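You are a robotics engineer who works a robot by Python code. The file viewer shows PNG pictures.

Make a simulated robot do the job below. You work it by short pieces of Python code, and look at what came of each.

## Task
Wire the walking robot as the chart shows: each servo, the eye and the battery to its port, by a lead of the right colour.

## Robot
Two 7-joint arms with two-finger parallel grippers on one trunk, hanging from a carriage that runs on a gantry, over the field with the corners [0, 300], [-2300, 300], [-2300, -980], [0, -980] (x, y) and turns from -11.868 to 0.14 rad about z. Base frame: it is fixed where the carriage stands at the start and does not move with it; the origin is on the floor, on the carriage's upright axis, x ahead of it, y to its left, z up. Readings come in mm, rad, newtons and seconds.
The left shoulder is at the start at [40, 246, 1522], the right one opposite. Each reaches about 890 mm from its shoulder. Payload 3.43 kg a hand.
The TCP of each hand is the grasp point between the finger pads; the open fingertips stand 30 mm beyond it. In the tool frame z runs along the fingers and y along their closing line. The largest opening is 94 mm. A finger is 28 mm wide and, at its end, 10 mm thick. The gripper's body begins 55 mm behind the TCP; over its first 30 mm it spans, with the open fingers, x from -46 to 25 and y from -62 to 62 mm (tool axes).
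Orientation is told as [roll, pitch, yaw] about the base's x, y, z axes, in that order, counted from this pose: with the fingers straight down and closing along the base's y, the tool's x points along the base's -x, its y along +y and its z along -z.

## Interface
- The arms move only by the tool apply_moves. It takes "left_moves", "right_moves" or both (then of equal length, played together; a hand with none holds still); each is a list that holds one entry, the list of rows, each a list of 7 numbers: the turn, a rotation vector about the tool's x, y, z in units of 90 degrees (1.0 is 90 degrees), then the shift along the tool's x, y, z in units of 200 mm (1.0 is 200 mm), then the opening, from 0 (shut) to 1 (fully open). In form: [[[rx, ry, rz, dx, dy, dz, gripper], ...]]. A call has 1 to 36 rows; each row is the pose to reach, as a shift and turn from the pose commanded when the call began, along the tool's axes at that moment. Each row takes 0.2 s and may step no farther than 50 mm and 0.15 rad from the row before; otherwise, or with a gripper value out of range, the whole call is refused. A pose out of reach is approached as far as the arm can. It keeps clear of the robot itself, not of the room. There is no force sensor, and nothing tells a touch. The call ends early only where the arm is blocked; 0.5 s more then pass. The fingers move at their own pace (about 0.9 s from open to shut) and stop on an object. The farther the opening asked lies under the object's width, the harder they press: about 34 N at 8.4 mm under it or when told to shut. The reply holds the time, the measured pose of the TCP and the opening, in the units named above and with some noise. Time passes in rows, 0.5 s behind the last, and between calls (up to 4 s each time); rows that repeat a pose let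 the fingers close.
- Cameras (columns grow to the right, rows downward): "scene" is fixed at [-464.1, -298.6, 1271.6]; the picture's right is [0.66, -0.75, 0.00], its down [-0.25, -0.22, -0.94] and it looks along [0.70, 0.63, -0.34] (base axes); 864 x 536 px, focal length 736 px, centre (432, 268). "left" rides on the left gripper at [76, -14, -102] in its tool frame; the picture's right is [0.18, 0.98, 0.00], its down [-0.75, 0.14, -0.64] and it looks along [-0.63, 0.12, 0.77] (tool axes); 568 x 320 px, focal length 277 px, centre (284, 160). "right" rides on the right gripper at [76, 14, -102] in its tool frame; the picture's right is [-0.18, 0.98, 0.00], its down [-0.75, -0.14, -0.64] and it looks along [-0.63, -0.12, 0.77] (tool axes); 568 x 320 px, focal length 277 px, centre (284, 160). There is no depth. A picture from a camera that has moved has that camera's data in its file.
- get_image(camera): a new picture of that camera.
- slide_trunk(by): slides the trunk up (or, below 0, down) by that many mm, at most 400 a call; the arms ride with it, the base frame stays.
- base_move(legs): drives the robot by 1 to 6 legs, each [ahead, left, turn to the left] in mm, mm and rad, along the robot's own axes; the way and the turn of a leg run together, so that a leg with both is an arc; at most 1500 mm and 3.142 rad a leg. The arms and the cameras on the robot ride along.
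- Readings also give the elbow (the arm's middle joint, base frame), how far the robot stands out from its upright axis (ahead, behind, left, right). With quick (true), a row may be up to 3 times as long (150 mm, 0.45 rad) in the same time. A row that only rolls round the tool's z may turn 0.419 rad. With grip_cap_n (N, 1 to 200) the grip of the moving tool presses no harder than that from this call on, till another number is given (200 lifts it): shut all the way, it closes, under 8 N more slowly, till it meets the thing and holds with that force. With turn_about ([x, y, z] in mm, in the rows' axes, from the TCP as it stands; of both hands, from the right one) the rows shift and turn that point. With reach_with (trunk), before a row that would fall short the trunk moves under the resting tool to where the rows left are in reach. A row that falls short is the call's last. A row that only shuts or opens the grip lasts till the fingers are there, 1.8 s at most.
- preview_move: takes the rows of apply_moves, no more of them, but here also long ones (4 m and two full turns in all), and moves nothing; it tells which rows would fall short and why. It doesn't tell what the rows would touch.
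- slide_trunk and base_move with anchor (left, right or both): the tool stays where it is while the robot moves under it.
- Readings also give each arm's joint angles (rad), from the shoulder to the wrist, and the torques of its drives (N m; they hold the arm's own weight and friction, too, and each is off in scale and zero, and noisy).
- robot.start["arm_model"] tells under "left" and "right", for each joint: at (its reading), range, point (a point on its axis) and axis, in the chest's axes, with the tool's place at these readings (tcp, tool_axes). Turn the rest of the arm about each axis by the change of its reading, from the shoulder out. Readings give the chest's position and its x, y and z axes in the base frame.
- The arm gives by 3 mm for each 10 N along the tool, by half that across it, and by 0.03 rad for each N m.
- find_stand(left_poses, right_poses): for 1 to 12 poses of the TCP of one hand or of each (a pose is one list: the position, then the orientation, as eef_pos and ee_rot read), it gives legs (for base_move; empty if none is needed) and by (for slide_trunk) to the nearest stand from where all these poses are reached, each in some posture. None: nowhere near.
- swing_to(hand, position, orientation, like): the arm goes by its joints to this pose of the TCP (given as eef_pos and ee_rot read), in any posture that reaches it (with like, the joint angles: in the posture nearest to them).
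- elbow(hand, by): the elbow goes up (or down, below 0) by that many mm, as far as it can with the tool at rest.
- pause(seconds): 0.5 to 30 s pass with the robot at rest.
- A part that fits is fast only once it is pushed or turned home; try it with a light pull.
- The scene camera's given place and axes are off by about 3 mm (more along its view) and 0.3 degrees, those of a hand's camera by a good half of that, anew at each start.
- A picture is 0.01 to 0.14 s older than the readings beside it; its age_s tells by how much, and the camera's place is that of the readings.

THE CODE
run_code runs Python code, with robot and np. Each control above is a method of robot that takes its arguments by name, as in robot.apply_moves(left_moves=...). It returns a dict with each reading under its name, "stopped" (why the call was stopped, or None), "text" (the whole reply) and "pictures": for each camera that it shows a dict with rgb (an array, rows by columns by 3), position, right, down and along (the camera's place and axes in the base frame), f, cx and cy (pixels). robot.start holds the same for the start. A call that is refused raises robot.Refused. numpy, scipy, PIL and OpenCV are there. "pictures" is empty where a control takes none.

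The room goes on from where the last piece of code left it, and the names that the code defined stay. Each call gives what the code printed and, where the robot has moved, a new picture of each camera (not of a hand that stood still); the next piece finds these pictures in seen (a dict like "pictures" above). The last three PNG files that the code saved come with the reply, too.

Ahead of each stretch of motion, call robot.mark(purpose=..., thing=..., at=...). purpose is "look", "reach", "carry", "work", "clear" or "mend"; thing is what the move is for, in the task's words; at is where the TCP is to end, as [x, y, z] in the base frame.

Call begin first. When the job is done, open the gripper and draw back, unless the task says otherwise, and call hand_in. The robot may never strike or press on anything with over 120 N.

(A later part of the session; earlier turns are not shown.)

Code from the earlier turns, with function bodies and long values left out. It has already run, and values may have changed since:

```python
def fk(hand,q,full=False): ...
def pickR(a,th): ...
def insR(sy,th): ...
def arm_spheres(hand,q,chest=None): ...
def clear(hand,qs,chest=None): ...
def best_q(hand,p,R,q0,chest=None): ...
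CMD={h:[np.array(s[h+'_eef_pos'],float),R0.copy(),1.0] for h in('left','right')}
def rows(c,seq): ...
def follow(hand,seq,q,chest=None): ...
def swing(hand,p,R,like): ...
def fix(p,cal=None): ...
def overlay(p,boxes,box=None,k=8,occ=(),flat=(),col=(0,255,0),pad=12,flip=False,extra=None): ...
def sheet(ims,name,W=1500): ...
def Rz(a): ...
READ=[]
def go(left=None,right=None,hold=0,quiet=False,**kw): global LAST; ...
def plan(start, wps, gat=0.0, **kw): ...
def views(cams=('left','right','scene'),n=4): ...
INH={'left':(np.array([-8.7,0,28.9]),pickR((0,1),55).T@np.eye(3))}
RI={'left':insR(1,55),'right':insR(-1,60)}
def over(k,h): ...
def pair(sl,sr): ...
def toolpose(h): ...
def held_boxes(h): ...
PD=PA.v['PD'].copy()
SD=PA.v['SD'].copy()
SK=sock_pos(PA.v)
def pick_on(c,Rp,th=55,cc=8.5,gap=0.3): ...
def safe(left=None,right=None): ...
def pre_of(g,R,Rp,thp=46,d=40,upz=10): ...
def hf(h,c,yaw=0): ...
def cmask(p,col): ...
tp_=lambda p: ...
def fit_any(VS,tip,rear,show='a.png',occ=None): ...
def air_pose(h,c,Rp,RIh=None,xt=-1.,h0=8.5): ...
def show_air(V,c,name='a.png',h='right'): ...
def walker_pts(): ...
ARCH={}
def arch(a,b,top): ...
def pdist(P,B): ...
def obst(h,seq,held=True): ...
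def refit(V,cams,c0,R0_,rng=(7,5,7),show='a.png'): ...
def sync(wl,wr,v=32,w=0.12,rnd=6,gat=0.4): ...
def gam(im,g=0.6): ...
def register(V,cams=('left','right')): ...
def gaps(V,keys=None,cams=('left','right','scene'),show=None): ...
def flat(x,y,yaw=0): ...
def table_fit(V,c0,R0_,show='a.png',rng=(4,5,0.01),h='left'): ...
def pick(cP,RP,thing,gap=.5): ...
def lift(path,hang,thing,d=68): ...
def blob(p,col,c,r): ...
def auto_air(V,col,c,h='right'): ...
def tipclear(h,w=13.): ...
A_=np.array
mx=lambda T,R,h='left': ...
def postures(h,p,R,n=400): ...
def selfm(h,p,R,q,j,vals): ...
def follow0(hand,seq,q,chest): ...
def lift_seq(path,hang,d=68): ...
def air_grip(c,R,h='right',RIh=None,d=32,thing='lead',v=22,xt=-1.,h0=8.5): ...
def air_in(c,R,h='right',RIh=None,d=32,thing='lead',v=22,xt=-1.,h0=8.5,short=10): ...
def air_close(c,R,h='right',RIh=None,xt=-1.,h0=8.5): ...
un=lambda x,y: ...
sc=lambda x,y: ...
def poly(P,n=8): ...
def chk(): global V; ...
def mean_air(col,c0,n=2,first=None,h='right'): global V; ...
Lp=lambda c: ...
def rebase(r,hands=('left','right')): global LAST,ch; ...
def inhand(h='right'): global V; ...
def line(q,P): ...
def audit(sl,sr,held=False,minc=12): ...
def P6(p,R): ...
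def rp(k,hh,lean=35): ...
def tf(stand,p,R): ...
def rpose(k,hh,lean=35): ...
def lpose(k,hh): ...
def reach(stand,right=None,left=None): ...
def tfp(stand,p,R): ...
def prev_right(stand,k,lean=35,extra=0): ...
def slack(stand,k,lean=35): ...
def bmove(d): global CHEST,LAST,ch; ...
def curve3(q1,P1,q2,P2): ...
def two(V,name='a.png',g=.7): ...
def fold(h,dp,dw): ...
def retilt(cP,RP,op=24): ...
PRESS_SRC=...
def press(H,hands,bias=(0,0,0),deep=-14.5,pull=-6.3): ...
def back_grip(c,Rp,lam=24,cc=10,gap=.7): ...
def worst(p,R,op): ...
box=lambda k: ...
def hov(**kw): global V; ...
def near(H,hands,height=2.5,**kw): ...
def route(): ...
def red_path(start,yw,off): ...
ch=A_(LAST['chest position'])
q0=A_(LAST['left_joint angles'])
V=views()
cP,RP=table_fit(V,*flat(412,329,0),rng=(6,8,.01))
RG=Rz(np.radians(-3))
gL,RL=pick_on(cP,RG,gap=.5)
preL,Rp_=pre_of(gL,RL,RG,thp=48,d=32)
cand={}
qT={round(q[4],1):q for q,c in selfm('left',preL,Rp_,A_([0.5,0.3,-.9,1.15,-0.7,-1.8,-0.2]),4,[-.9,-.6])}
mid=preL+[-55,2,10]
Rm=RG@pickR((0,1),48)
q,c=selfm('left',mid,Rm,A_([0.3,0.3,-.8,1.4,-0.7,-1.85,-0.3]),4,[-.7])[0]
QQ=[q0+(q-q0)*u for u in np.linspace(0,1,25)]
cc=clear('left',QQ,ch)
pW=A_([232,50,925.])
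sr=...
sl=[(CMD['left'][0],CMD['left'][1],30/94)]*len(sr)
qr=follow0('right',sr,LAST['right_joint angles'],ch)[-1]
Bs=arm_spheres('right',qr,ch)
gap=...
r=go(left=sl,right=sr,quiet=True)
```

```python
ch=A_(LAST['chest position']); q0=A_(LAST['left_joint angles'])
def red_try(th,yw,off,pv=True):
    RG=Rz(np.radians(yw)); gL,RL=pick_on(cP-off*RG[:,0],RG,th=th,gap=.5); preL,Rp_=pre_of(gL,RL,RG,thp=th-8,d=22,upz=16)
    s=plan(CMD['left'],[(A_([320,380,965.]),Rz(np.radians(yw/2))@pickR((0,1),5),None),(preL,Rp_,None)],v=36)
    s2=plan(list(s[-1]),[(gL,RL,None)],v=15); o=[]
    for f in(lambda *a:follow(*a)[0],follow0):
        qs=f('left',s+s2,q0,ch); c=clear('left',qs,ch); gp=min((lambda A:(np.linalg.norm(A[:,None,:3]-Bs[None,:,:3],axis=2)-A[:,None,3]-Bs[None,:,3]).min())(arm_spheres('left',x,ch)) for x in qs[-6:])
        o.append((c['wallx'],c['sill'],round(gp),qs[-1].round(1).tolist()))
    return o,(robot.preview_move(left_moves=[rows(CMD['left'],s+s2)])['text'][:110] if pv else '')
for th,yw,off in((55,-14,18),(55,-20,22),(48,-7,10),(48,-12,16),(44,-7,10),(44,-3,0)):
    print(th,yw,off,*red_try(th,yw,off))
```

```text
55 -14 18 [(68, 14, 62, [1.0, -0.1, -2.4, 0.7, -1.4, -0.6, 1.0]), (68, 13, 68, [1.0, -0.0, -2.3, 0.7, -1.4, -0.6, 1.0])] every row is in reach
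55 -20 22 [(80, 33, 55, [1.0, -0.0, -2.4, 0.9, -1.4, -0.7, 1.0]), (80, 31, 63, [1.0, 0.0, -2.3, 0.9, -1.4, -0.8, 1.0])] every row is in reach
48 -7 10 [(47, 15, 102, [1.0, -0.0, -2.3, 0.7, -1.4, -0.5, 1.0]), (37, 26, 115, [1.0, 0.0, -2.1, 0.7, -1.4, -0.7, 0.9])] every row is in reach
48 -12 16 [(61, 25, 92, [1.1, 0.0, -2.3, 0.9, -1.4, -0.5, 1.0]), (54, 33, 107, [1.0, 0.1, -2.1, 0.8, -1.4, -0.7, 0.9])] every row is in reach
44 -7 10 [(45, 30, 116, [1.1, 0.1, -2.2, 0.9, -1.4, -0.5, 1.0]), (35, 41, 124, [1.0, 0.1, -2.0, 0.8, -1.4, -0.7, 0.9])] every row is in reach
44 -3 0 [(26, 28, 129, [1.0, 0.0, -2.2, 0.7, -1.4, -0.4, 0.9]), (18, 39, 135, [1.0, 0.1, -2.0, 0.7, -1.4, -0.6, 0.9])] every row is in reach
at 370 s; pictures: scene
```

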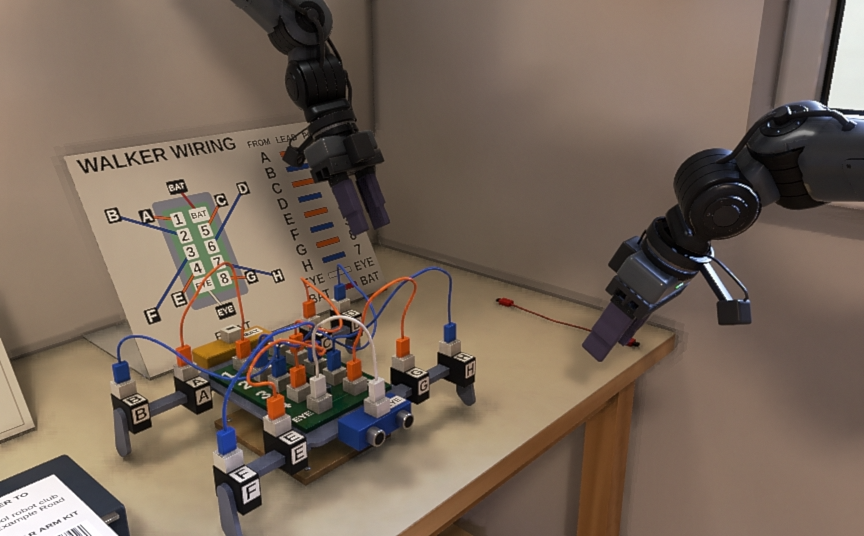

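```python
TH,YW,OFF=48,-11,22
RG=Rz(np.radians(YW)); gL,RL=pick_on(cP-OFF*RG[:,0],RG,th=TH,cc=6.5,gap=.5); preL,Rp_=pre_of(gL,RL,RG,thp=TH-8,d=22,upz=16)
sl=plan(CMD['left'],[(A_([315,380,965.]),Rz(np.radians(YW/2))@pickR((0,1),5),None),(preL,Rp_,68)],v=34,gat=.3)
s2=plan(list(sl[-1]),[(gL,RL,None)],v=15)
sr=[tuple(CMD['right'])]*len(sl+s2); audit(sl+s2,sr,minc=20); safe(sl+s2)
robot.mark(purpose='reach',thing='red lead',at=gL.tolist())
r=go(left=sl)
q=A_(LAST['left_joint angles']); print(clear('left',[q],ch))
V=views(); cP,RP=table_fit(V,cP,RP)
```

```text
left 17 True margin 0.08 j5 {'wallx': 58, 'wally': 23, 'sill': 23, 'chart': 56, 'table': 2, 'walker': 91}
left walker [ 90 100 117 117 135 150 159 169 182 195 198 198 196 194 192 189 188]
right 17 True margin 0.56 j5 {'wallx': 191, 'wally': 632, 'sill': 104, 'chart': 451, 'table': 78, 'walker': 111}
right walker [111 111 111 111 111 111 111 111 111 111 111 111 111 111 111 111 111]
hands gap [333 324 315 304 284 264 237 204 163 125 101  91  89  86  85  84  82] 
plug dist [348 340 331 325 320 314 308 302 298 295 294 294 297 303 309 314 316]
both: every row is in reach
arms gap [338 329 320 306 286 266 241 208 171 140 120 111 107  99  91  87  86]
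l [384.8 304.6 884.5] err [ 1.7 -0.1  0.4] [-4. -4.  2.] op 67.8 q [ 1.15  0.2  -2.13  1.17 -1.43 -0.58  1.06]
r [232.9  49.4 926.9] err [ 0.9 -0.6  1.9] [ 2. -2.  0.] op 43.7 q [ 0.51  0.55 -1.26  1.85 -0.92 -0.61  0.72]
t 373.0 chest [-57.1, 40.3, 1440.6]
{'wallx': 61, 'wally': 319, 'sill': 34, 'chart': 199, 'table': 35, 'walker': 176}
  fit [(109, 0.29)] sd [0.04 0.05 0.05] [0.1 0.1 0.3]
plug [412.06 330.39 823.82] yaw -0.2
at 373 s; pictures: scene, left, a.png
```

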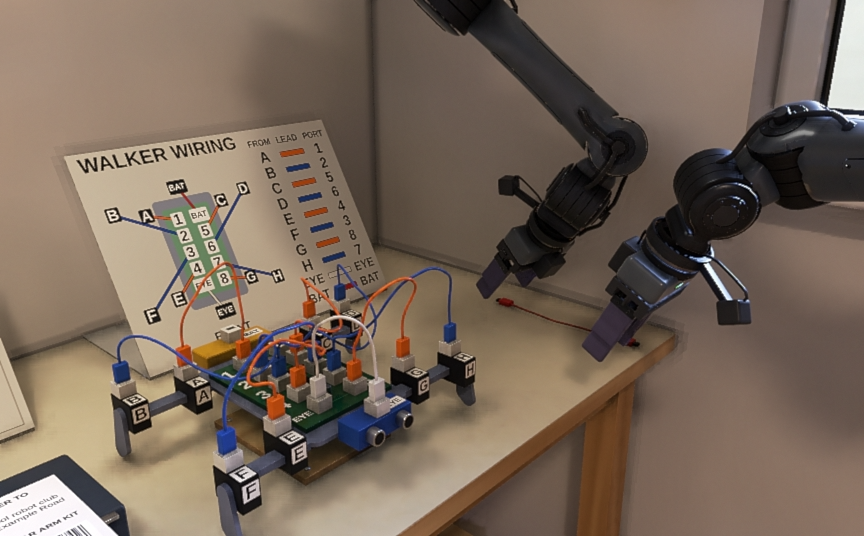

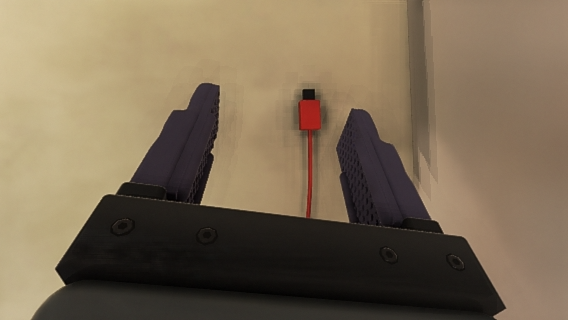

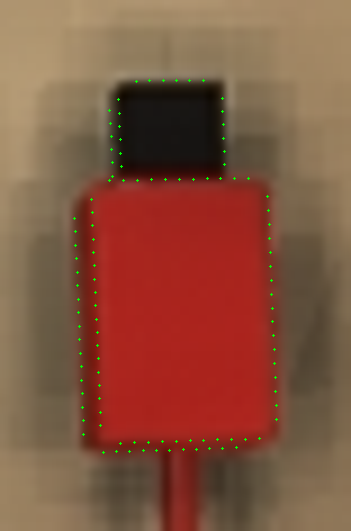

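```python
COL='red'
gL,RL=pick_on(cP-OFF*RG[:,0],RG,th=TH,cc=6.0,gap=.5)
seq=plan(CMD['left'],[(gL,RL,None)],v=14,w=.06); audit(seq,None,minc=18); safe(seq)
r=go(left=seq+[seq[-1],(gL,RL,0.0)])
cG=cP-OFF*RG[:,0]; INH['left']=(RL.T@(cG-gL),RL.T@RG); print(INH['left'][0])
V=views(); sheet([overlay(fix(V['left']),held_boxes('left'),k=6,pad=14)],'a.png'); print(clear('left',[A_(LAST['left_joint angles'])],ch))
```

```text
left 5 True margin 0.08 j5 {'wallx': 61, 'wally': 324, 'sill': 23, 'chart': 178, 'table': 2, 'walker': 175}
left walker [196 194 193 190 189]
l [387.7 318.1 851.5] err [0.6 0.8 1. ] [-0. -3.  2.] op 12.8 q [ 1.03  0.07 -2.21  0.87 -1.41 -0.6   1.  ]
r [232.8  49.2 926.8] err [ 0.8 -0.8  1.8] [ 2. -2.  0.] op 43.7 q [ 0.51  0.55 -1.26  1.85 -0.92 -0.61  0.72]
t 375.6 chest [-57.2, 40.2, 1440.6]
[-8.06 -0.   30.93]
{'wallx': 63, 'wally': 362, 'sill': 25, 'chart': 179, 'table': 2, 'walker': 177}
at 376 s; pictures: scene, left, a.png
```

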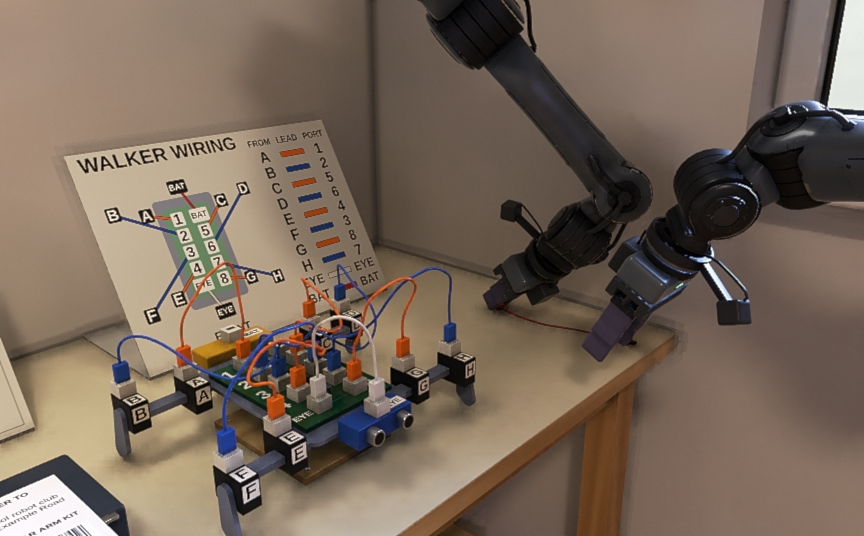

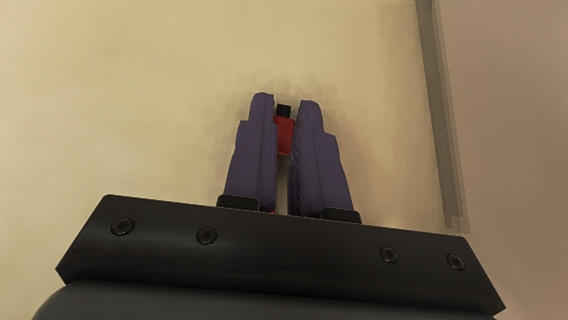

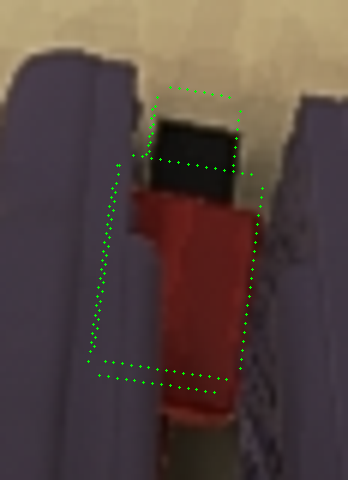

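```python
cP,RP=table_fit(V,cG+RG@[0,-3,0],RG,rng=(1,3,.01))
T,Rt=toolpose('left'); INH['left']=(Rt.T@(cP-T)*[1,0,1],RL.T@RG); tipclear('left'); tipclear('left',14); print(SD,RG.T@(cP-cG))
```

```text
fit [(58, 0.23)] sd [0.09 0.05 0.05] [0.1 0.1 0.4]
plug [390.73 332.48 823.82] yaw -12.4
left in tool [-10.7   0.   29.4] finger over the socket top when home: 1.6 lowest -6.4 at 17.3
left in tool [-10.7   0.   29.4] finger over the socket top when home: 1.5 lowest -7.1 at 18.0
[17.84 17.81 13.89 10.15  5.25] [ 0.66 -2.02 -0.  ]
at 376 s; pictures: a.png
```

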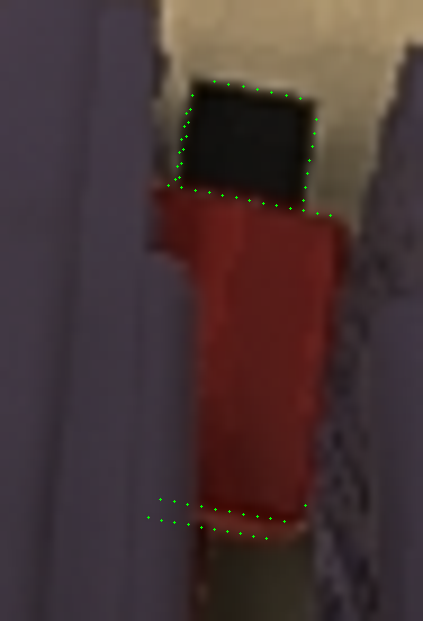

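```python
hang=(250,186,888)
sl,sr=lift_seq([((380,338,872),41,-11),((348,315,958),10,-9),((300,262,1028),-24,-8),((255,221,1040),-42,-8)],hang,d=75)
audit(sl,sr,'left',minc=18); safe(sl,sr)
robot.mark(purpose='carry',thing='red lead',at=sl[-1][0].tolist())
r=go(left=sl,right=sr); print(r['left_elbow'])
```

```text
left 16 True margin 0.08 j5 {'wallx': 64, 'wally': 46, 'sill': 28, 'chart': 177, 'table': 15, 'walker': 161}
left walker [191 196 201 204 209 214 214 212 209 208 207 200 189 177 166 162]
right 16 True margin 0.56 j5 {'wallx': 173, 'wally': 585, 'sill': 86, 'chart': 403, 'table': 64, 'walker': 96}
right walker [111 111 111 111 111 111 111 111 111 111 111 108 103  99  98  98]
hands gap [ 90 102 134 166 192 209 217 221 227 228 216 198 171 144 126 118] 
plug dist [314 309 302 295 288 283 277 269 261 254 248 236 218 201 191 187]
both: every row is in reach
arms gap [ 94 118 147 173 197 211 218 223 227 226 217 200 176 151 135 127]
l [ 258.2  250.4 1054.1] err [-0.7  2.  -0.6] [ 3. -3.  0.] op 12.8 q [ 1.26  1.27 -1.85  2.12 -0.69  0.24  0.59]
r [252.9  97.2 915.3] err [2.9 0.3 0.8] [ 2. -2.  0.] op 43.7 q [ 0.54  0.39 -1.27  1.69 -0.92 -0.62  0.7 ]
t 379.2 chest [-57.1, 40.2, 1440.8]
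[99.7, 604.0, 1394.3]
at 379 s; pictures: scene, right, left
```

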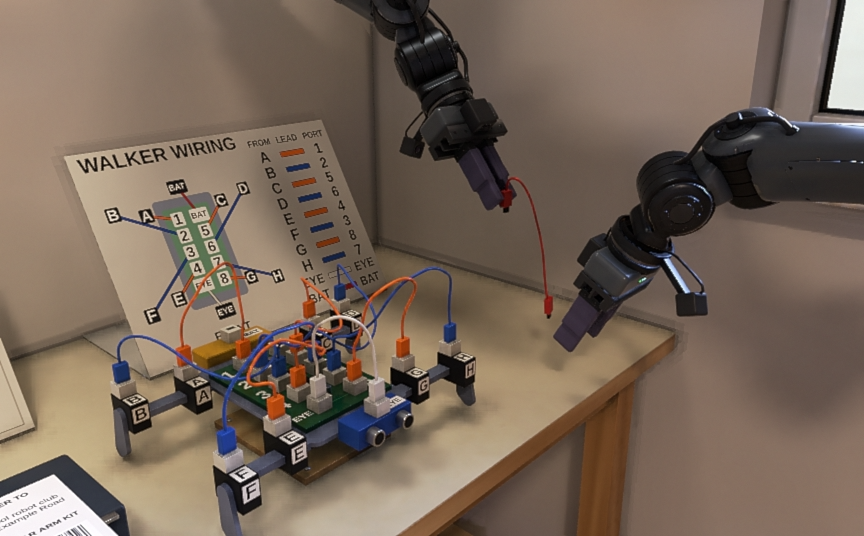

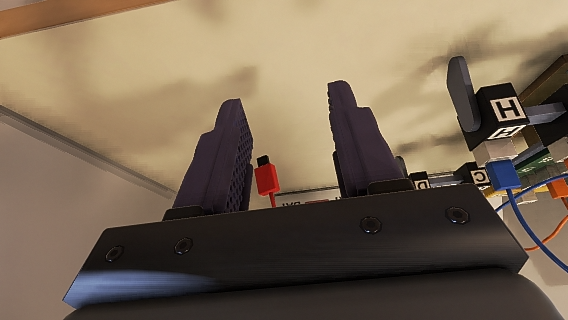

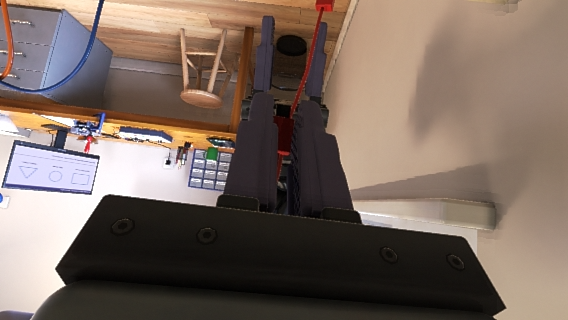

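```python
robot.pause(seconds=3.5)
V=views(); hang=A_([255,178,898.]); print([blob(V[c],'red',hang,r_) for c,r_ in(('right',110),('scene',55))])
cA,RA=auto_air(V,'red',hang)
```

```text
[[array([295.36, 167.82])], [array([531.95, 316.79])]]
[257.5  180.13 894.37] [array([ 0.1, -1.1]), array([-0.1, -0.7])]
  fit [(86, 0.31), (40, 0.17)] sd [0.07 0.08 0.12] [0.6 0.8 0.4]
start yaw 15.0 plug [257.7  181.24 894.72] yaw 7.5 axis [ 0. -0. -1.]
at 386 s; pictures: scene, a.png
```

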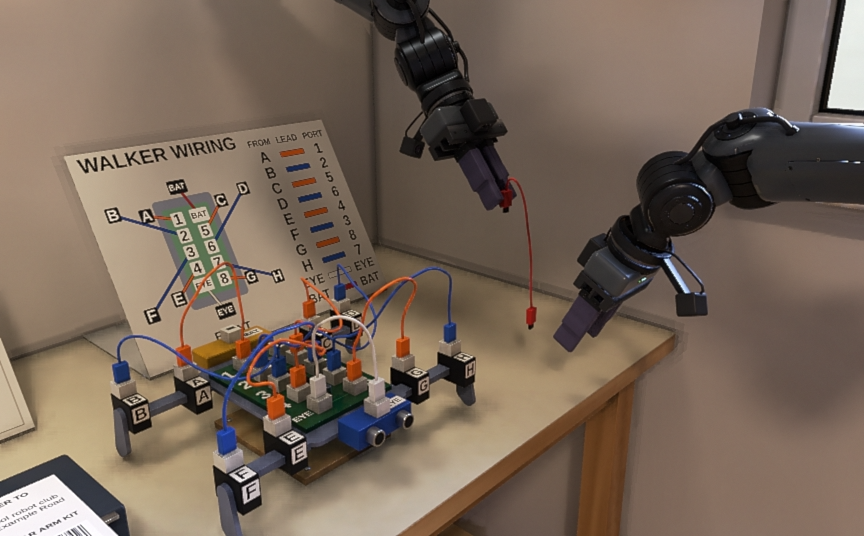

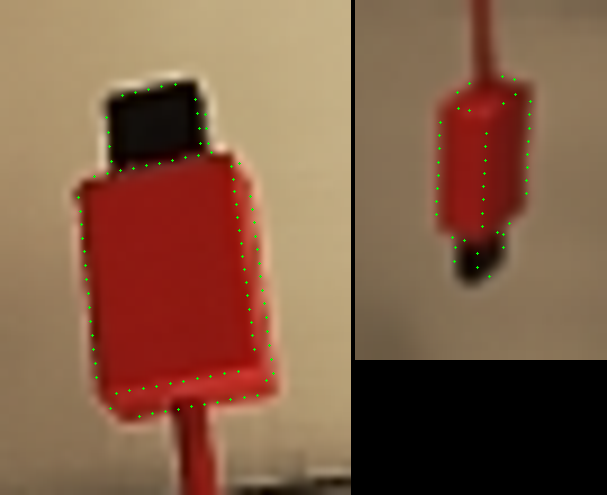

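```python
p,Rg=air_pose('right',cA,RA,None,0.,10); pair([tuple(CMD['left'])],[(p,Rg,.45)])
fold('right',[1,0,.7],[0,0,0])
r=air_grip(cA+[0,-.6,0],RA,thing='red lead',h0=10,xt=0.); assert 11.5<r['right_opening']<14.2
inhand()
```

```text
hands gap [50] 
plug dist [151]
both: every row is in reach
right 6 True margin 0.51 j5 {'wallx': 148, 'wally': 516, 'sill': 61, 'chart': 336, 'table': 66, 'walker': 90}
right walker [98 98 98 99 98 97]
l [ 258.4  250.7 1054. ] err [-0.5  2.3 -0.7] [ 3. -3.  0.] op 12.8 q [ 1.26  1.27 -1.85  2.12 -0.69  0.24  0.59]
r [259.4 168.1 921.1] err [-0.   1.4 -0.1] [ 1. -2.  1.] op 13.1 q [ 0.63  0.17 -1.32  1.49 -0.98 -0.59  0.66]
t 388.0 chest [-57.2, 40.2, 1440.8]
  fit [(83, 0.24), (8, 0.48)] sd [0.07 0.21 0.32] [0.4 1.  0.3]
shift [-0.42  0.19  1.35] turn [-0.11 -1.29 -0.11] at [257.27 181.94 894.53]
right in tool [ 0.1  0.  30. ] finger over the socket top when home: 5.2 lowest 3.8 at -11.4
at 388 s; pictures: scene, right, a.png
```

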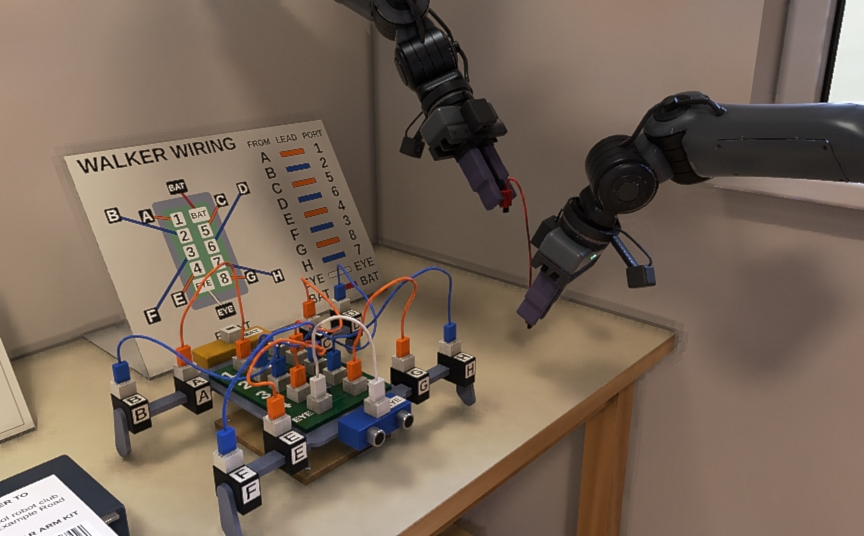

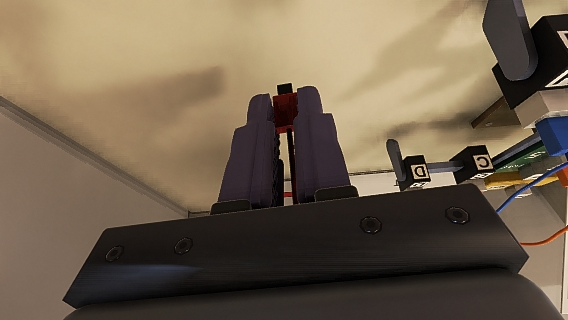

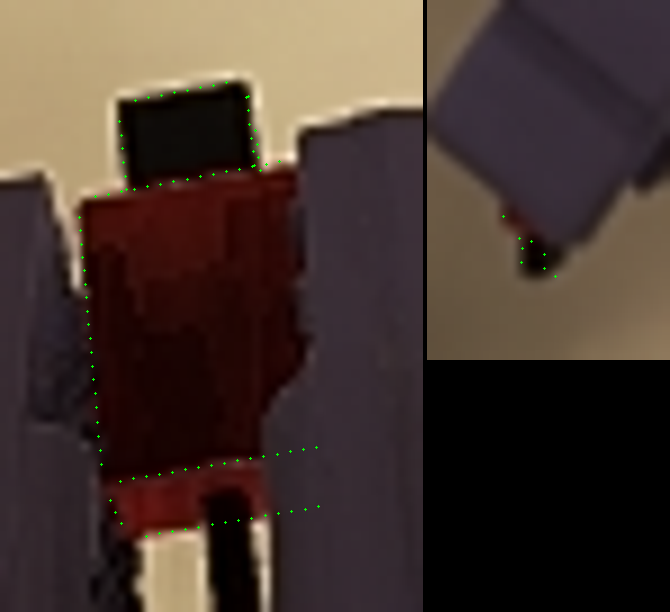

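```python
ARCH['C5']=poly([[-10,314,920],[-10,308,938],[-8,285,945],[12,280,935],[25,320,950],[35,360,970],[48,366,960],[50,364,930]],4)
DBx=A_([-205,5,0.]); tg={'left':'bat','right':'BAT'}
wl=[hf('left',(215,305,1040),-.07),hf('left',A_([-46,406,1000])-DBx)]
wr=[hf('right',(258,245,965),.06),hf('right',A_([28,346,1004])-DBx)]
sl,sr=sync(wl,wr,v=30,rnd=5); audit(sl,sr,True,minc=12); safe(sl,sr)
for h,s in(('left',sl),('right',sr)): obst(h,[(s[-1][0]+DBx*u,s[-1][1],0.) for u in np.linspace(0,1,8)],True)
robot.mark(purpose='carry',thing='red lead to the battery and BAT',at=hf('left',over('bat',22))[0].tolist())
r=go(left=sl,right=sr); print(r['left_elbow'])
```

```text
left 10 True margin 0.37 j4 {'wallx': 179, 'wally': 21, 'sill': 224, 'chart': 34, 'table': 166, 'walker': 76}
left walker [161 160 159 139 120 101  86  75  70  68]
right 10 True margin 0.14 j2 {'wallx': 148, 'wally': 355, 'sill': 63, 'chart': 238, 'table': 78, 'walker': 95}
right walker [111 116 121 126 133 140 140 134 130 128]
hands gap [49 49 55 67 65 59 58 57 59 61] 
plug dist [144 132 118 107  99  93  90  91  94  95]
both: every row is in reach
arms gap [61 60 61 65 71 73 73 75 78 80]
left walker [68 58 58 65 64 70 75 75]
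right walker [128 104  83  69  65  65  60  60]
right C5 [176 148 121  95  71  48  28  21]
l [ 160.   429.2 1014.1] err [ 1.   0.5 -0.6] [-1. -1. -3.] op 12.8 q [ 1.18  1.7  -2.01  1.98 -0.66  0.48  0.17]
r [ 230.8  326.5 1031.1] err [-1.9 -0.4  0.6] [-2. -4. 10.] op 13.1 q [ 0.73 -0.27 -1.29  1.31 -1.13 -0.8   1.05]
t 390.6 chest [-57.1, 40.1, 1440.7]
[-39.8, 627.6, 1433.9]
at 391 s; pictures: scene, right, left
```

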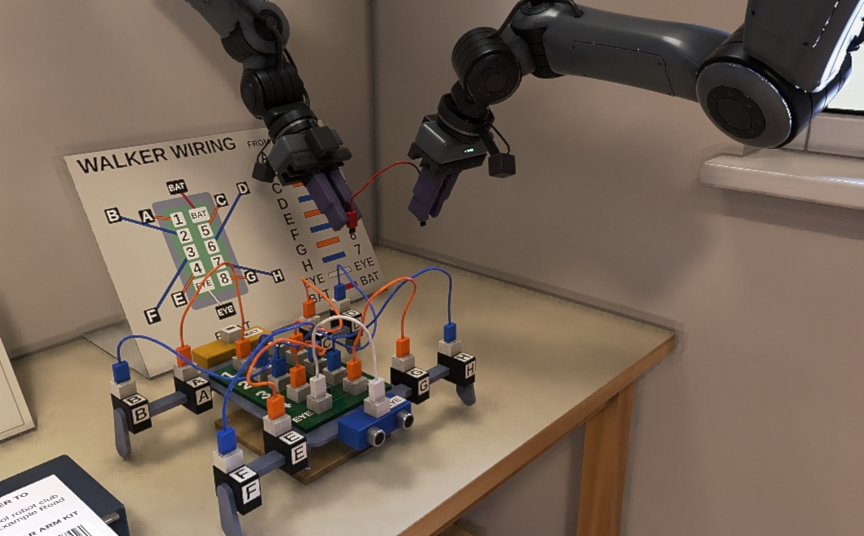

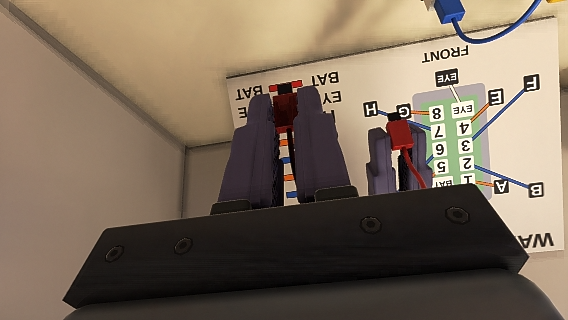

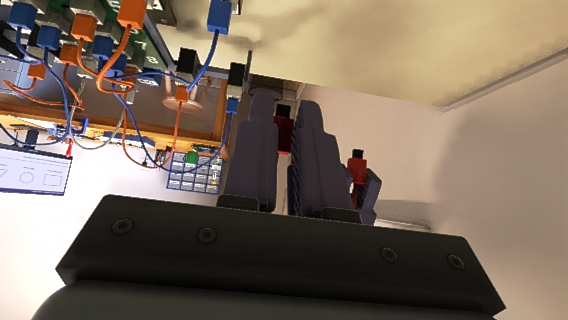

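```python
import inspect
robot.mark(purpose='carry',thing='red lead',at=[-46,434,1015])
r=bmove(DBx)
print(r['text'][:1500] if isinstance(r,dict) else r)
print(CMD)
```

```text
moved [-206.     5.9   -1.7] turn 0.0031999999999999997 [-262.6, 44.9, 0.001]
l [ -47.3  434.  1013.1] err [ 0.9 -1.3 -1.6] [-4.  1. -4.] op 12.8 q [ 1.18  1.7  -2.01  1.98 -0.66  0.48  0.17]
r [  25.4  332.3 1031.9] err [-0.4 -1.5  1.4] [-3. -5.  8.] op 13.1 q [ 0.73 -0.27 -1.28  1.31 -1.13 -0.8   1.05]
t 392.5 chest [-263.1, 46.0, 1439.0]
t: 392.5
left_eef_pos: [-47.3, 434.0, 1013.1]
left_ee_rot: [-0.001, -0.737, -1.571]
left_opening: 12.8
left_joint angles: [1.182, 1.7, -2.007, 1.976, -0.66, 0.48, 0.168]
left_joint torques: [4.47, 9.91, 2.67, 2.59, 0.3, 0.38, -0.16]
left_elbow: [-245.9, 630.0, 1433.1]
right_eef_pos: [25.4, 332.3, 1031.9]
right_ee_rot: [-0.003, -0.488, 1.561]
right_opening: 13.1
right_joint angles: [0.726, -0.269, -1.285, 1.311, -1.133, -0.799, 1.051]
right_joint torques: [12.67, -16.75, 4.17, 4.38, 1.17, 0.09, 0.05]
right_elbow: [-0.4, -82.0, 1208.2]
trunk travel left (down, up): [-593.0, 188.0]
robot x, y, heading: [-262.6, 44.9, 0.001]
stands out: [402.0, 94.0, 650.0, 317.0]
chest position: [-263.1, 46.0, 1439.0]
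chest axes: [[1.0, 0.0078, -0.0001], [-0.0078, 1.0, 0.0], [0.0001, 0.0, 1.0]]
{'left': [array([ -48.24,  435.27, 1014.68]), array([[-0.  ,  1.  ,  0.  ],
       [ 0.74,  0.  , -0.67],
       [-0.67,  0.  , -0.74]]), 0.0], 'right': [array([  25.82,  333.75, 1030.53]), array([[-0.02, -1.  ,  0.01],
       [-0.88,  0.02,  0.47],
       [-0.47,  0.  , -0.88]]), 0.0]}
at 392 s; pictures: scene, right, left
```

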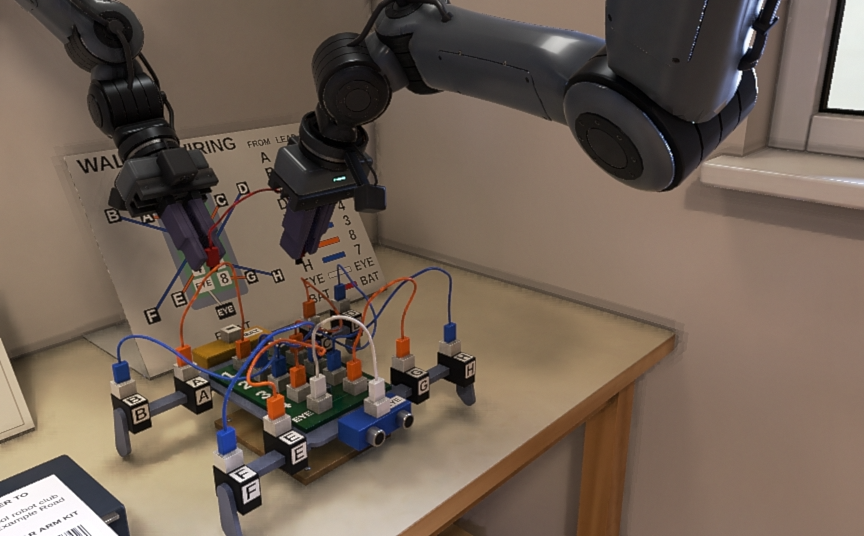

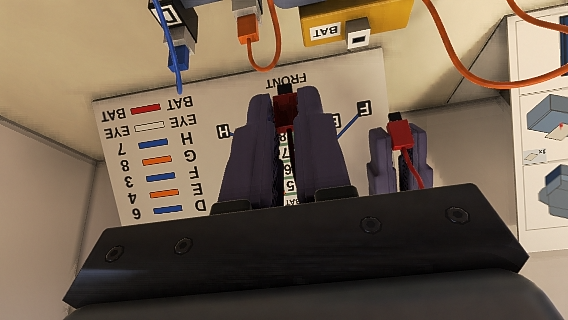

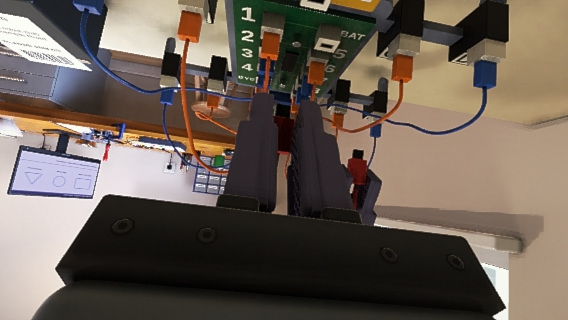

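```python
INH_b=dict(INH)
H=hov(sdin=(.6,2,2,.05,.012,.012),rng=(1.6,3.2,3.6))
print(INH); tipclear('left'); tipclear('right'); print(PD)
```

```text
fit [(647, 0.28), (397, 0.25)] d [array([ 0.6,  1.5,  0.8,  2.1, -0.7,  0.9]), array([ 0.4,  1.1, -1. , -2.7, -0.5,  1.1])]
left bat tip-slot [-12.29   2.62  73.66] tilt [-0.5 -0.9 -0.2] inhand change [ 0.02 -0.15  0.83] [-0.4  0.2 -0.9] sd [0.06 0.05 0.17]
right BAT tip-slot [35.86  0.5  86.89] tilt [ 0.1 -0.3  0.2] inhand change [-0.5  -0.54 -0.79] [0.4 0.5 0. ] sd [0.05 0.09 0.14]
{'left': (array([-10.24,   0.02,  28.77]), array([[-0.01,  0.66,  0.75],
       [ 1.  ,  0.02,  0.  ],
       [-0.01,  0.75, -0.66]])), 'right': (array([ 0.54,  0.48, 29.18]), array([[-0.01,  0.47, -0.88],
       [-1.  , -0.  ,  0.01],
       [ 0.  ,  0.89,  0.47]]))}
left in tool [-10.2   0.   28.8] finger over the socket top when home: 0.8 lowest -6.5 at 16.6
right in tool [ 0.5  0.5 29.2] finger over the socket top when home: 4.3 lowest 3.3 at -10.7
[13.59 19.72  7.16  8.04  7.88  3.49]
at 392 s; pictures: a.png
```

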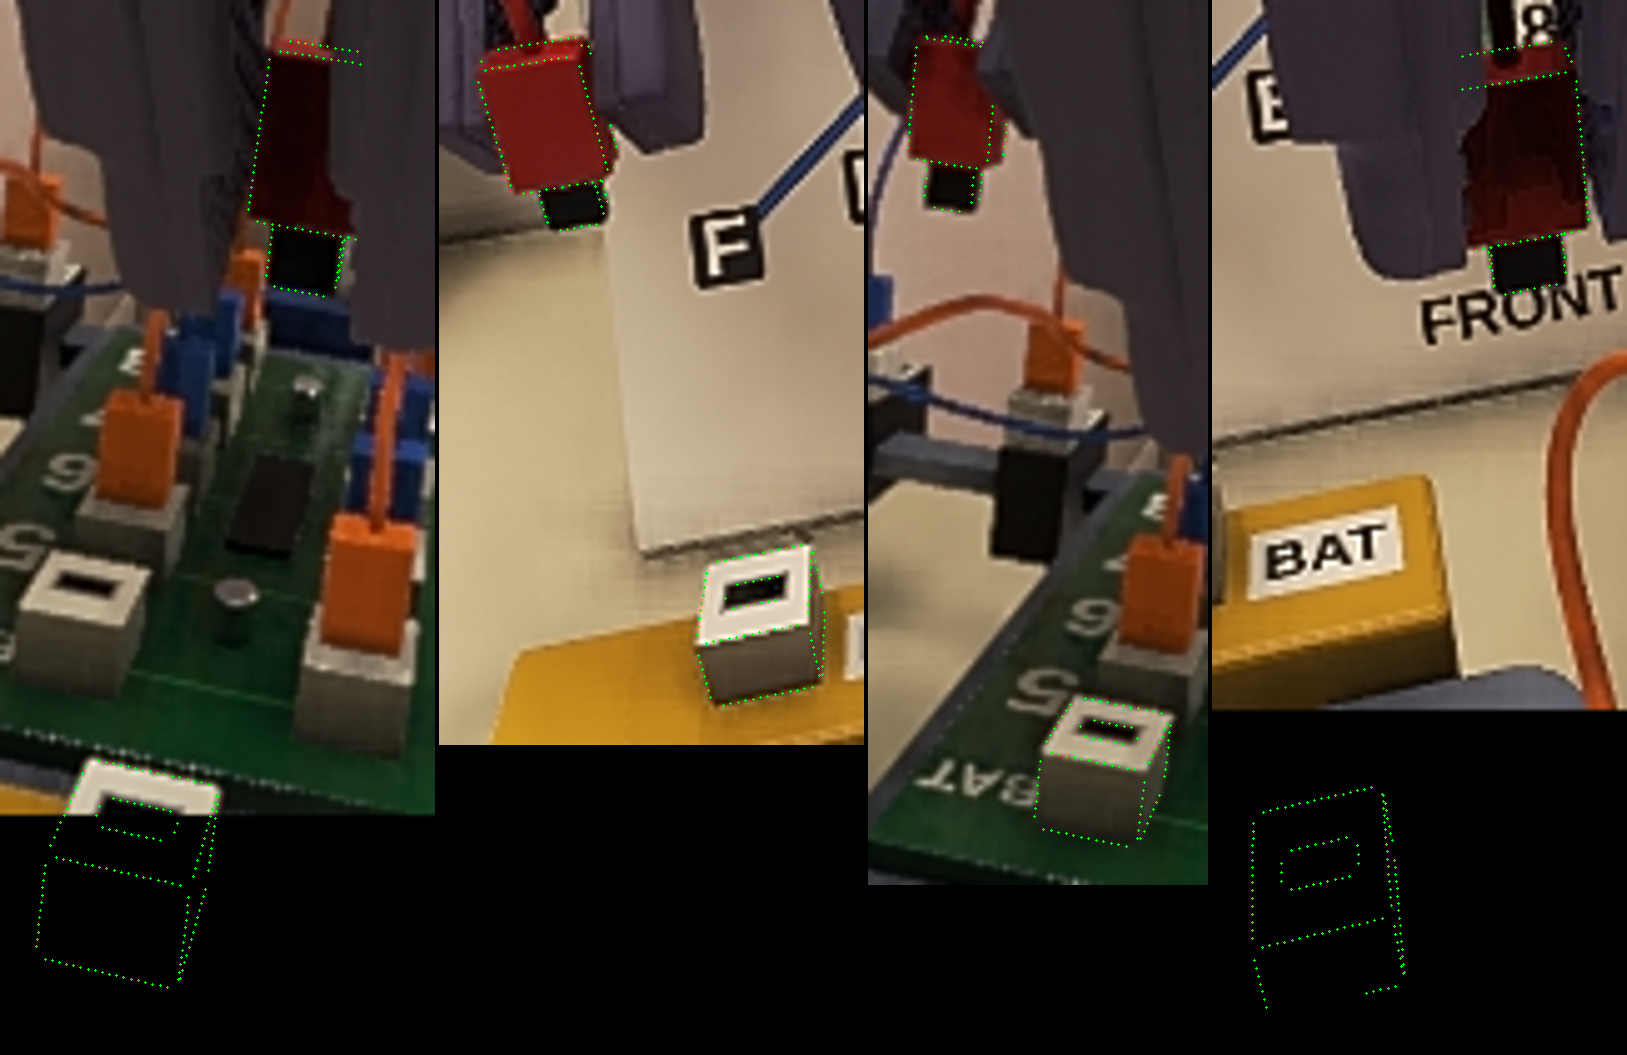

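```python
hands=['left','right']
wl=[hf('left',over('bat',22))]; wr=[hf('right',over('BAT',22))]
print(wl[0][0],wr[0][0])
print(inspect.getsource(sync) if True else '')
```

```text
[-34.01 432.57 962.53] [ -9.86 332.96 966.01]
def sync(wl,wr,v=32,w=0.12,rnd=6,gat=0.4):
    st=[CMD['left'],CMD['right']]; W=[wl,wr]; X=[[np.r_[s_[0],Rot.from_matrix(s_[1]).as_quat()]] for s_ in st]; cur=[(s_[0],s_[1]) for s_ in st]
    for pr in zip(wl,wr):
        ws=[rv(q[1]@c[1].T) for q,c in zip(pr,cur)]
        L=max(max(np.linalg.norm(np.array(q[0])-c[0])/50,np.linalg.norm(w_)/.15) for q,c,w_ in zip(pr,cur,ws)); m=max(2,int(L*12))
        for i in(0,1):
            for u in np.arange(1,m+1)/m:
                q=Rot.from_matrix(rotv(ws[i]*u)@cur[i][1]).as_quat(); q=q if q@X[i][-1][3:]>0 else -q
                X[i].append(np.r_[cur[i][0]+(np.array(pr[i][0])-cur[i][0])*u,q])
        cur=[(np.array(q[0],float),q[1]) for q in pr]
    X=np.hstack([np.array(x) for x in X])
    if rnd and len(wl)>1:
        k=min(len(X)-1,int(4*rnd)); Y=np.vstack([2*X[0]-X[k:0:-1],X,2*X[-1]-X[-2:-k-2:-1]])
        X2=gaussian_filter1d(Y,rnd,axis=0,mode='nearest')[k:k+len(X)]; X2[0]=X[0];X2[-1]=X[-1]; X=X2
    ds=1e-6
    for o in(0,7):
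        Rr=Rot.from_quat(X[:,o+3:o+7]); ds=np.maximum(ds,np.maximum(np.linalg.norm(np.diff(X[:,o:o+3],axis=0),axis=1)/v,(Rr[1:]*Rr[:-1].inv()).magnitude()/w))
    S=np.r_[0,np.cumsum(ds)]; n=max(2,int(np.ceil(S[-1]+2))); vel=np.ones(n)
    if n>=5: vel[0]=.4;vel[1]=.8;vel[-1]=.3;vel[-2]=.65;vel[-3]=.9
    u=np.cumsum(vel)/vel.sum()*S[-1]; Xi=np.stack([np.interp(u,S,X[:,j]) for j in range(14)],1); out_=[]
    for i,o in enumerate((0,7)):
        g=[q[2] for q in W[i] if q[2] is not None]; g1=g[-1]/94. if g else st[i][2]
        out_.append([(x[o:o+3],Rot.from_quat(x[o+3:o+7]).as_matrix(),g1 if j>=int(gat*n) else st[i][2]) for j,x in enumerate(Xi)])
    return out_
at 392 s; pictures: none, as the robot has not moved
```

```python
sl,sr=sync([hf('left',over('bat',62)),hf('left',over('bat',22))],[hf('right',over('BAT',70)),hf('right',over('BAT',22))],v=24)
try: audit(sl,sr,True)
except AssertionError as e: print('ASSERT',e)
s2l,s2r=sync([hf('left',over('bat',62)),hf('left',over('bat',22)),hf('left',over('bat',-8)),hf('left',over('bat',-16))],[hf('right',over('BAT',70)),hf('right',over('BAT',22)),hf('right',over('BAT',-8)),hf('right',over('BAT',-16))],v=24)
try: audit(s2l,s2r,True)
except AssertionError as e: print('ASSERT',e)
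print(safe(left=s2l,right=s2r))
for k in ARCH: 
    a=np.array(ARCH[k]); print(k,a.shape, a[a[:,2].argmax()].round() if a.ndim==2 else a)
print({k:v.round(1).tolist() for k,v in SK.items()})
```

```text
left 6 True margin 0.54 j4 {'wallx': 472, 'wally': 16, 'sill': 548, 'chart': 5, 'table': 114, 'walker': 21}
left walker [71 64 52 38 28 24]
right 6 True margin 0.14 j2 {'wallx': 387, 'wally': 349, 'sill': 337, 'chart': 201, 'table': 115, 'walker': 22}
right walker [59 57 46 34 25 21]
right white [68 55 37 21 10  6]
right G8 [53 48 39 26 19 16]
right C5 [20 23 20 19 16 14]
hands gap [55 46 43 43 43 43] 
plug dist [89 77 68 65 65 65]
both: every row is in reach
arms gap [74 64 57 54 54 53]
ASSERT [('left', 'chart', 5)]
left 7 True margin 0.54 j4 {'wallx': 472, 'wally': 16, 'sill': 548, 'chart': -13, 'table': 76, 'walker': -13}
left walker [71 61 45 26 10  0  0]
right 7 True margin 0.14 j2 {'wallx': 388, 'wally': 349, 'sill': 338, 'chart': 183, 'table': 77, 'walker': -16}
right walker [59 56 40 24 11  3  0]
right white [66 51 30  9  2  0  0]
right F3 [90 73 51 34 23 20 19]
right G8 [53 46 33 19  7  1  1]
right H7 [60 56 44 33 26 21 18]
right A1 [66 50 36 30 22 19 18]
right C5 [20 23 19 15 12  8  6]
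hands gap [54 45 43 43 43 43 43] 
plug dist [88 74 66 65 65 65 65]
both: every row is in reach
arms gap [73 62 55 54 53 53 53]
ASSERT [('left', 'chart', -13)]
None
white (25, 3) [-45. 185. 997.]
E4 (11, 3) [-75. 245. 975.]
F3 (33, 3) [-120.  184. 1005.]
G8 (21, 3) [  27.  176. 1009.]
H7 (29, 3) [  60.  176. 1013.]
D6 (33, 3) [ 98. 365. 965.]
B2 (29, 3) [-168.  368.  965.]
A1 (25, 3) [ -88.  355. 1022.]
C5 (29, 3) [ 35. 360. 970.]
{'A': [-118.1, 364.0, 908.1], 'C': [49.8, 363.8, 908.1], 'E': [-118.4, 206.3, 908.1], 'G': [49.5, 206.0, 908.1], 'B': [-180.1, 378.2, 908.1], 'D': [111.8, 377.7, 908.1], 'F': [-180.4, 192.4, 908.1], 'H': [111.5, 191.9, 908.1], 'bat': [-34.1, 405.8, 908.1], 'eye': [-34.5, 160.3, 908.2], '1': [-58.2, 346.2, 900.2], '2': [-58.2, 314.2, 900.2], '3': [-58.3, 282.2, 900.2], '4': [-58.4, 250.2, 900.2], 'EYE': [-58.4, 218.2, 900.2], 'BAT': [-10.2, 346.1, 900.2], '5': [-10.3, 314.1, 900.2], '6': [-10.3, 282.1, 900.2], '7': [-10.4, 250.1, 900.2], '8': [-10.4, 218.1, 900.2]}
at 392 s; pictures: scene
```

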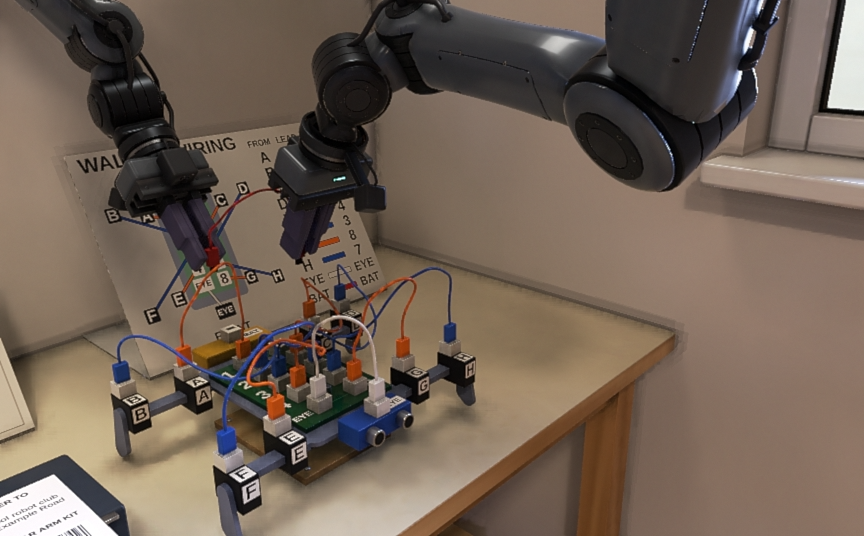

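```python
print(PRESS_SRC)
from PIL import Image
im=Image.fromarray(seen['scene']['rgb'] if 'scene' in seen else V['scene']['rgb']).crop((40,60,420,400)).resize((1520,1360),Image.LANCZOS); im.save('a.png')
```

```text
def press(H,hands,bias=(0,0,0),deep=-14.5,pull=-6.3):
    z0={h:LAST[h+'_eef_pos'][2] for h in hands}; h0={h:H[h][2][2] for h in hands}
at 392 s; pictures: a.png
```

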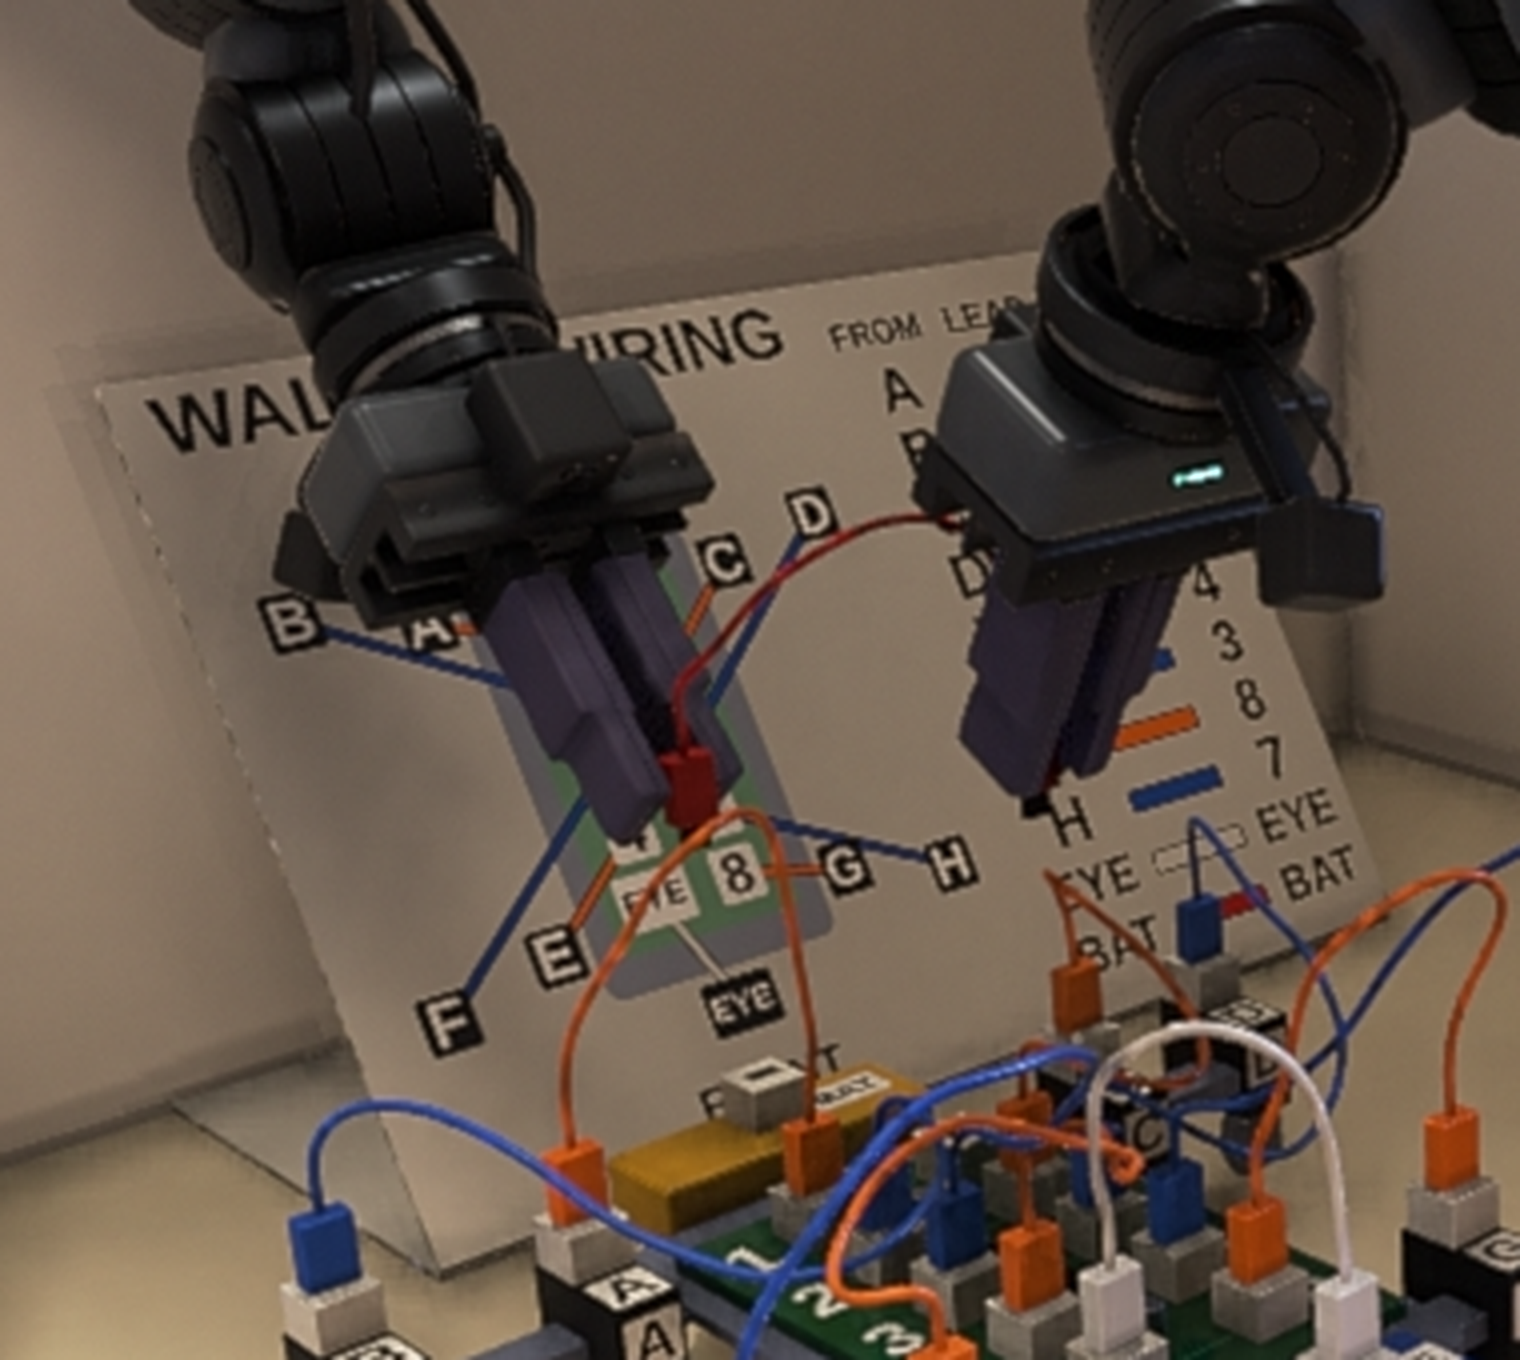

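```python
V=views()
print({k:[kk for kk in v] for k,v in V.items()})
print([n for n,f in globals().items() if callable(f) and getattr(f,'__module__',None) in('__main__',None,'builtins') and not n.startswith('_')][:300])
def zc(cam,box,k,name):
    Image.fromarray(V[cam]['rgb']).crop(box).resize(((box[2]-box[0])*k,(box[3]-box[1])*k),Image.BICUBIC).save(name)
zc('right',(80,40,440,240),4,'a.png'); zc('scene',(50,110,400,390),4,'b.png')
```

```text
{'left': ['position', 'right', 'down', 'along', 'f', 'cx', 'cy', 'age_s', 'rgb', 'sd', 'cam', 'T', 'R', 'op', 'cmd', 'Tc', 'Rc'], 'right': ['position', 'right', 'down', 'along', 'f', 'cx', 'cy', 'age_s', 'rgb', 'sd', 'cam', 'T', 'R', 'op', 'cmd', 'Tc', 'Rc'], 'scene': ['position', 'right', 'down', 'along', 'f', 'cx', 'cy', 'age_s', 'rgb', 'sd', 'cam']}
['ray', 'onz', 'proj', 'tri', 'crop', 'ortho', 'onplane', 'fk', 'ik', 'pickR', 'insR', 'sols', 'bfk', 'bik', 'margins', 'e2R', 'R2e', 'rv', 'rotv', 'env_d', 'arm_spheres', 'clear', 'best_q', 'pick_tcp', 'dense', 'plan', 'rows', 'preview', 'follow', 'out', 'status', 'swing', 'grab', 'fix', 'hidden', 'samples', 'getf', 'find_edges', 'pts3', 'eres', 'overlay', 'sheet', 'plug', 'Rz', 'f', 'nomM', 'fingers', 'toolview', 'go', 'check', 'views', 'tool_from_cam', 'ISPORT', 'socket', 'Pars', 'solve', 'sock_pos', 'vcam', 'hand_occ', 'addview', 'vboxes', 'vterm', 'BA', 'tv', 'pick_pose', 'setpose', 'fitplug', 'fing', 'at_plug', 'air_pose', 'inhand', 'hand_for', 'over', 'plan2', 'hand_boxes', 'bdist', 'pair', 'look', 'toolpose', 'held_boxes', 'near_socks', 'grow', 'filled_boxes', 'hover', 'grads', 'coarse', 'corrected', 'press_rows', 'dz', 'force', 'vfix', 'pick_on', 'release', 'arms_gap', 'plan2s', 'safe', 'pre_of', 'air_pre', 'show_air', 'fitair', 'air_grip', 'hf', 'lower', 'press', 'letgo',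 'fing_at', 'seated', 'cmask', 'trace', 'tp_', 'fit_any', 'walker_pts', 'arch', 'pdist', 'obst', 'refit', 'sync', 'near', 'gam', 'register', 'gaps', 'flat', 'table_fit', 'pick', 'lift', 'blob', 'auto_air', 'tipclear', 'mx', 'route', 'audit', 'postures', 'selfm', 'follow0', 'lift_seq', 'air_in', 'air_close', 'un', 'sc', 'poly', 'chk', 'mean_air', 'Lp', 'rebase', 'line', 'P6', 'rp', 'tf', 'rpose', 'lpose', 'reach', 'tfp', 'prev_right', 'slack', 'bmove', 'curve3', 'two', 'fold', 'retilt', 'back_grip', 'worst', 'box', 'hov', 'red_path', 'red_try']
at 392 s; pictures: a.png, b.png
```

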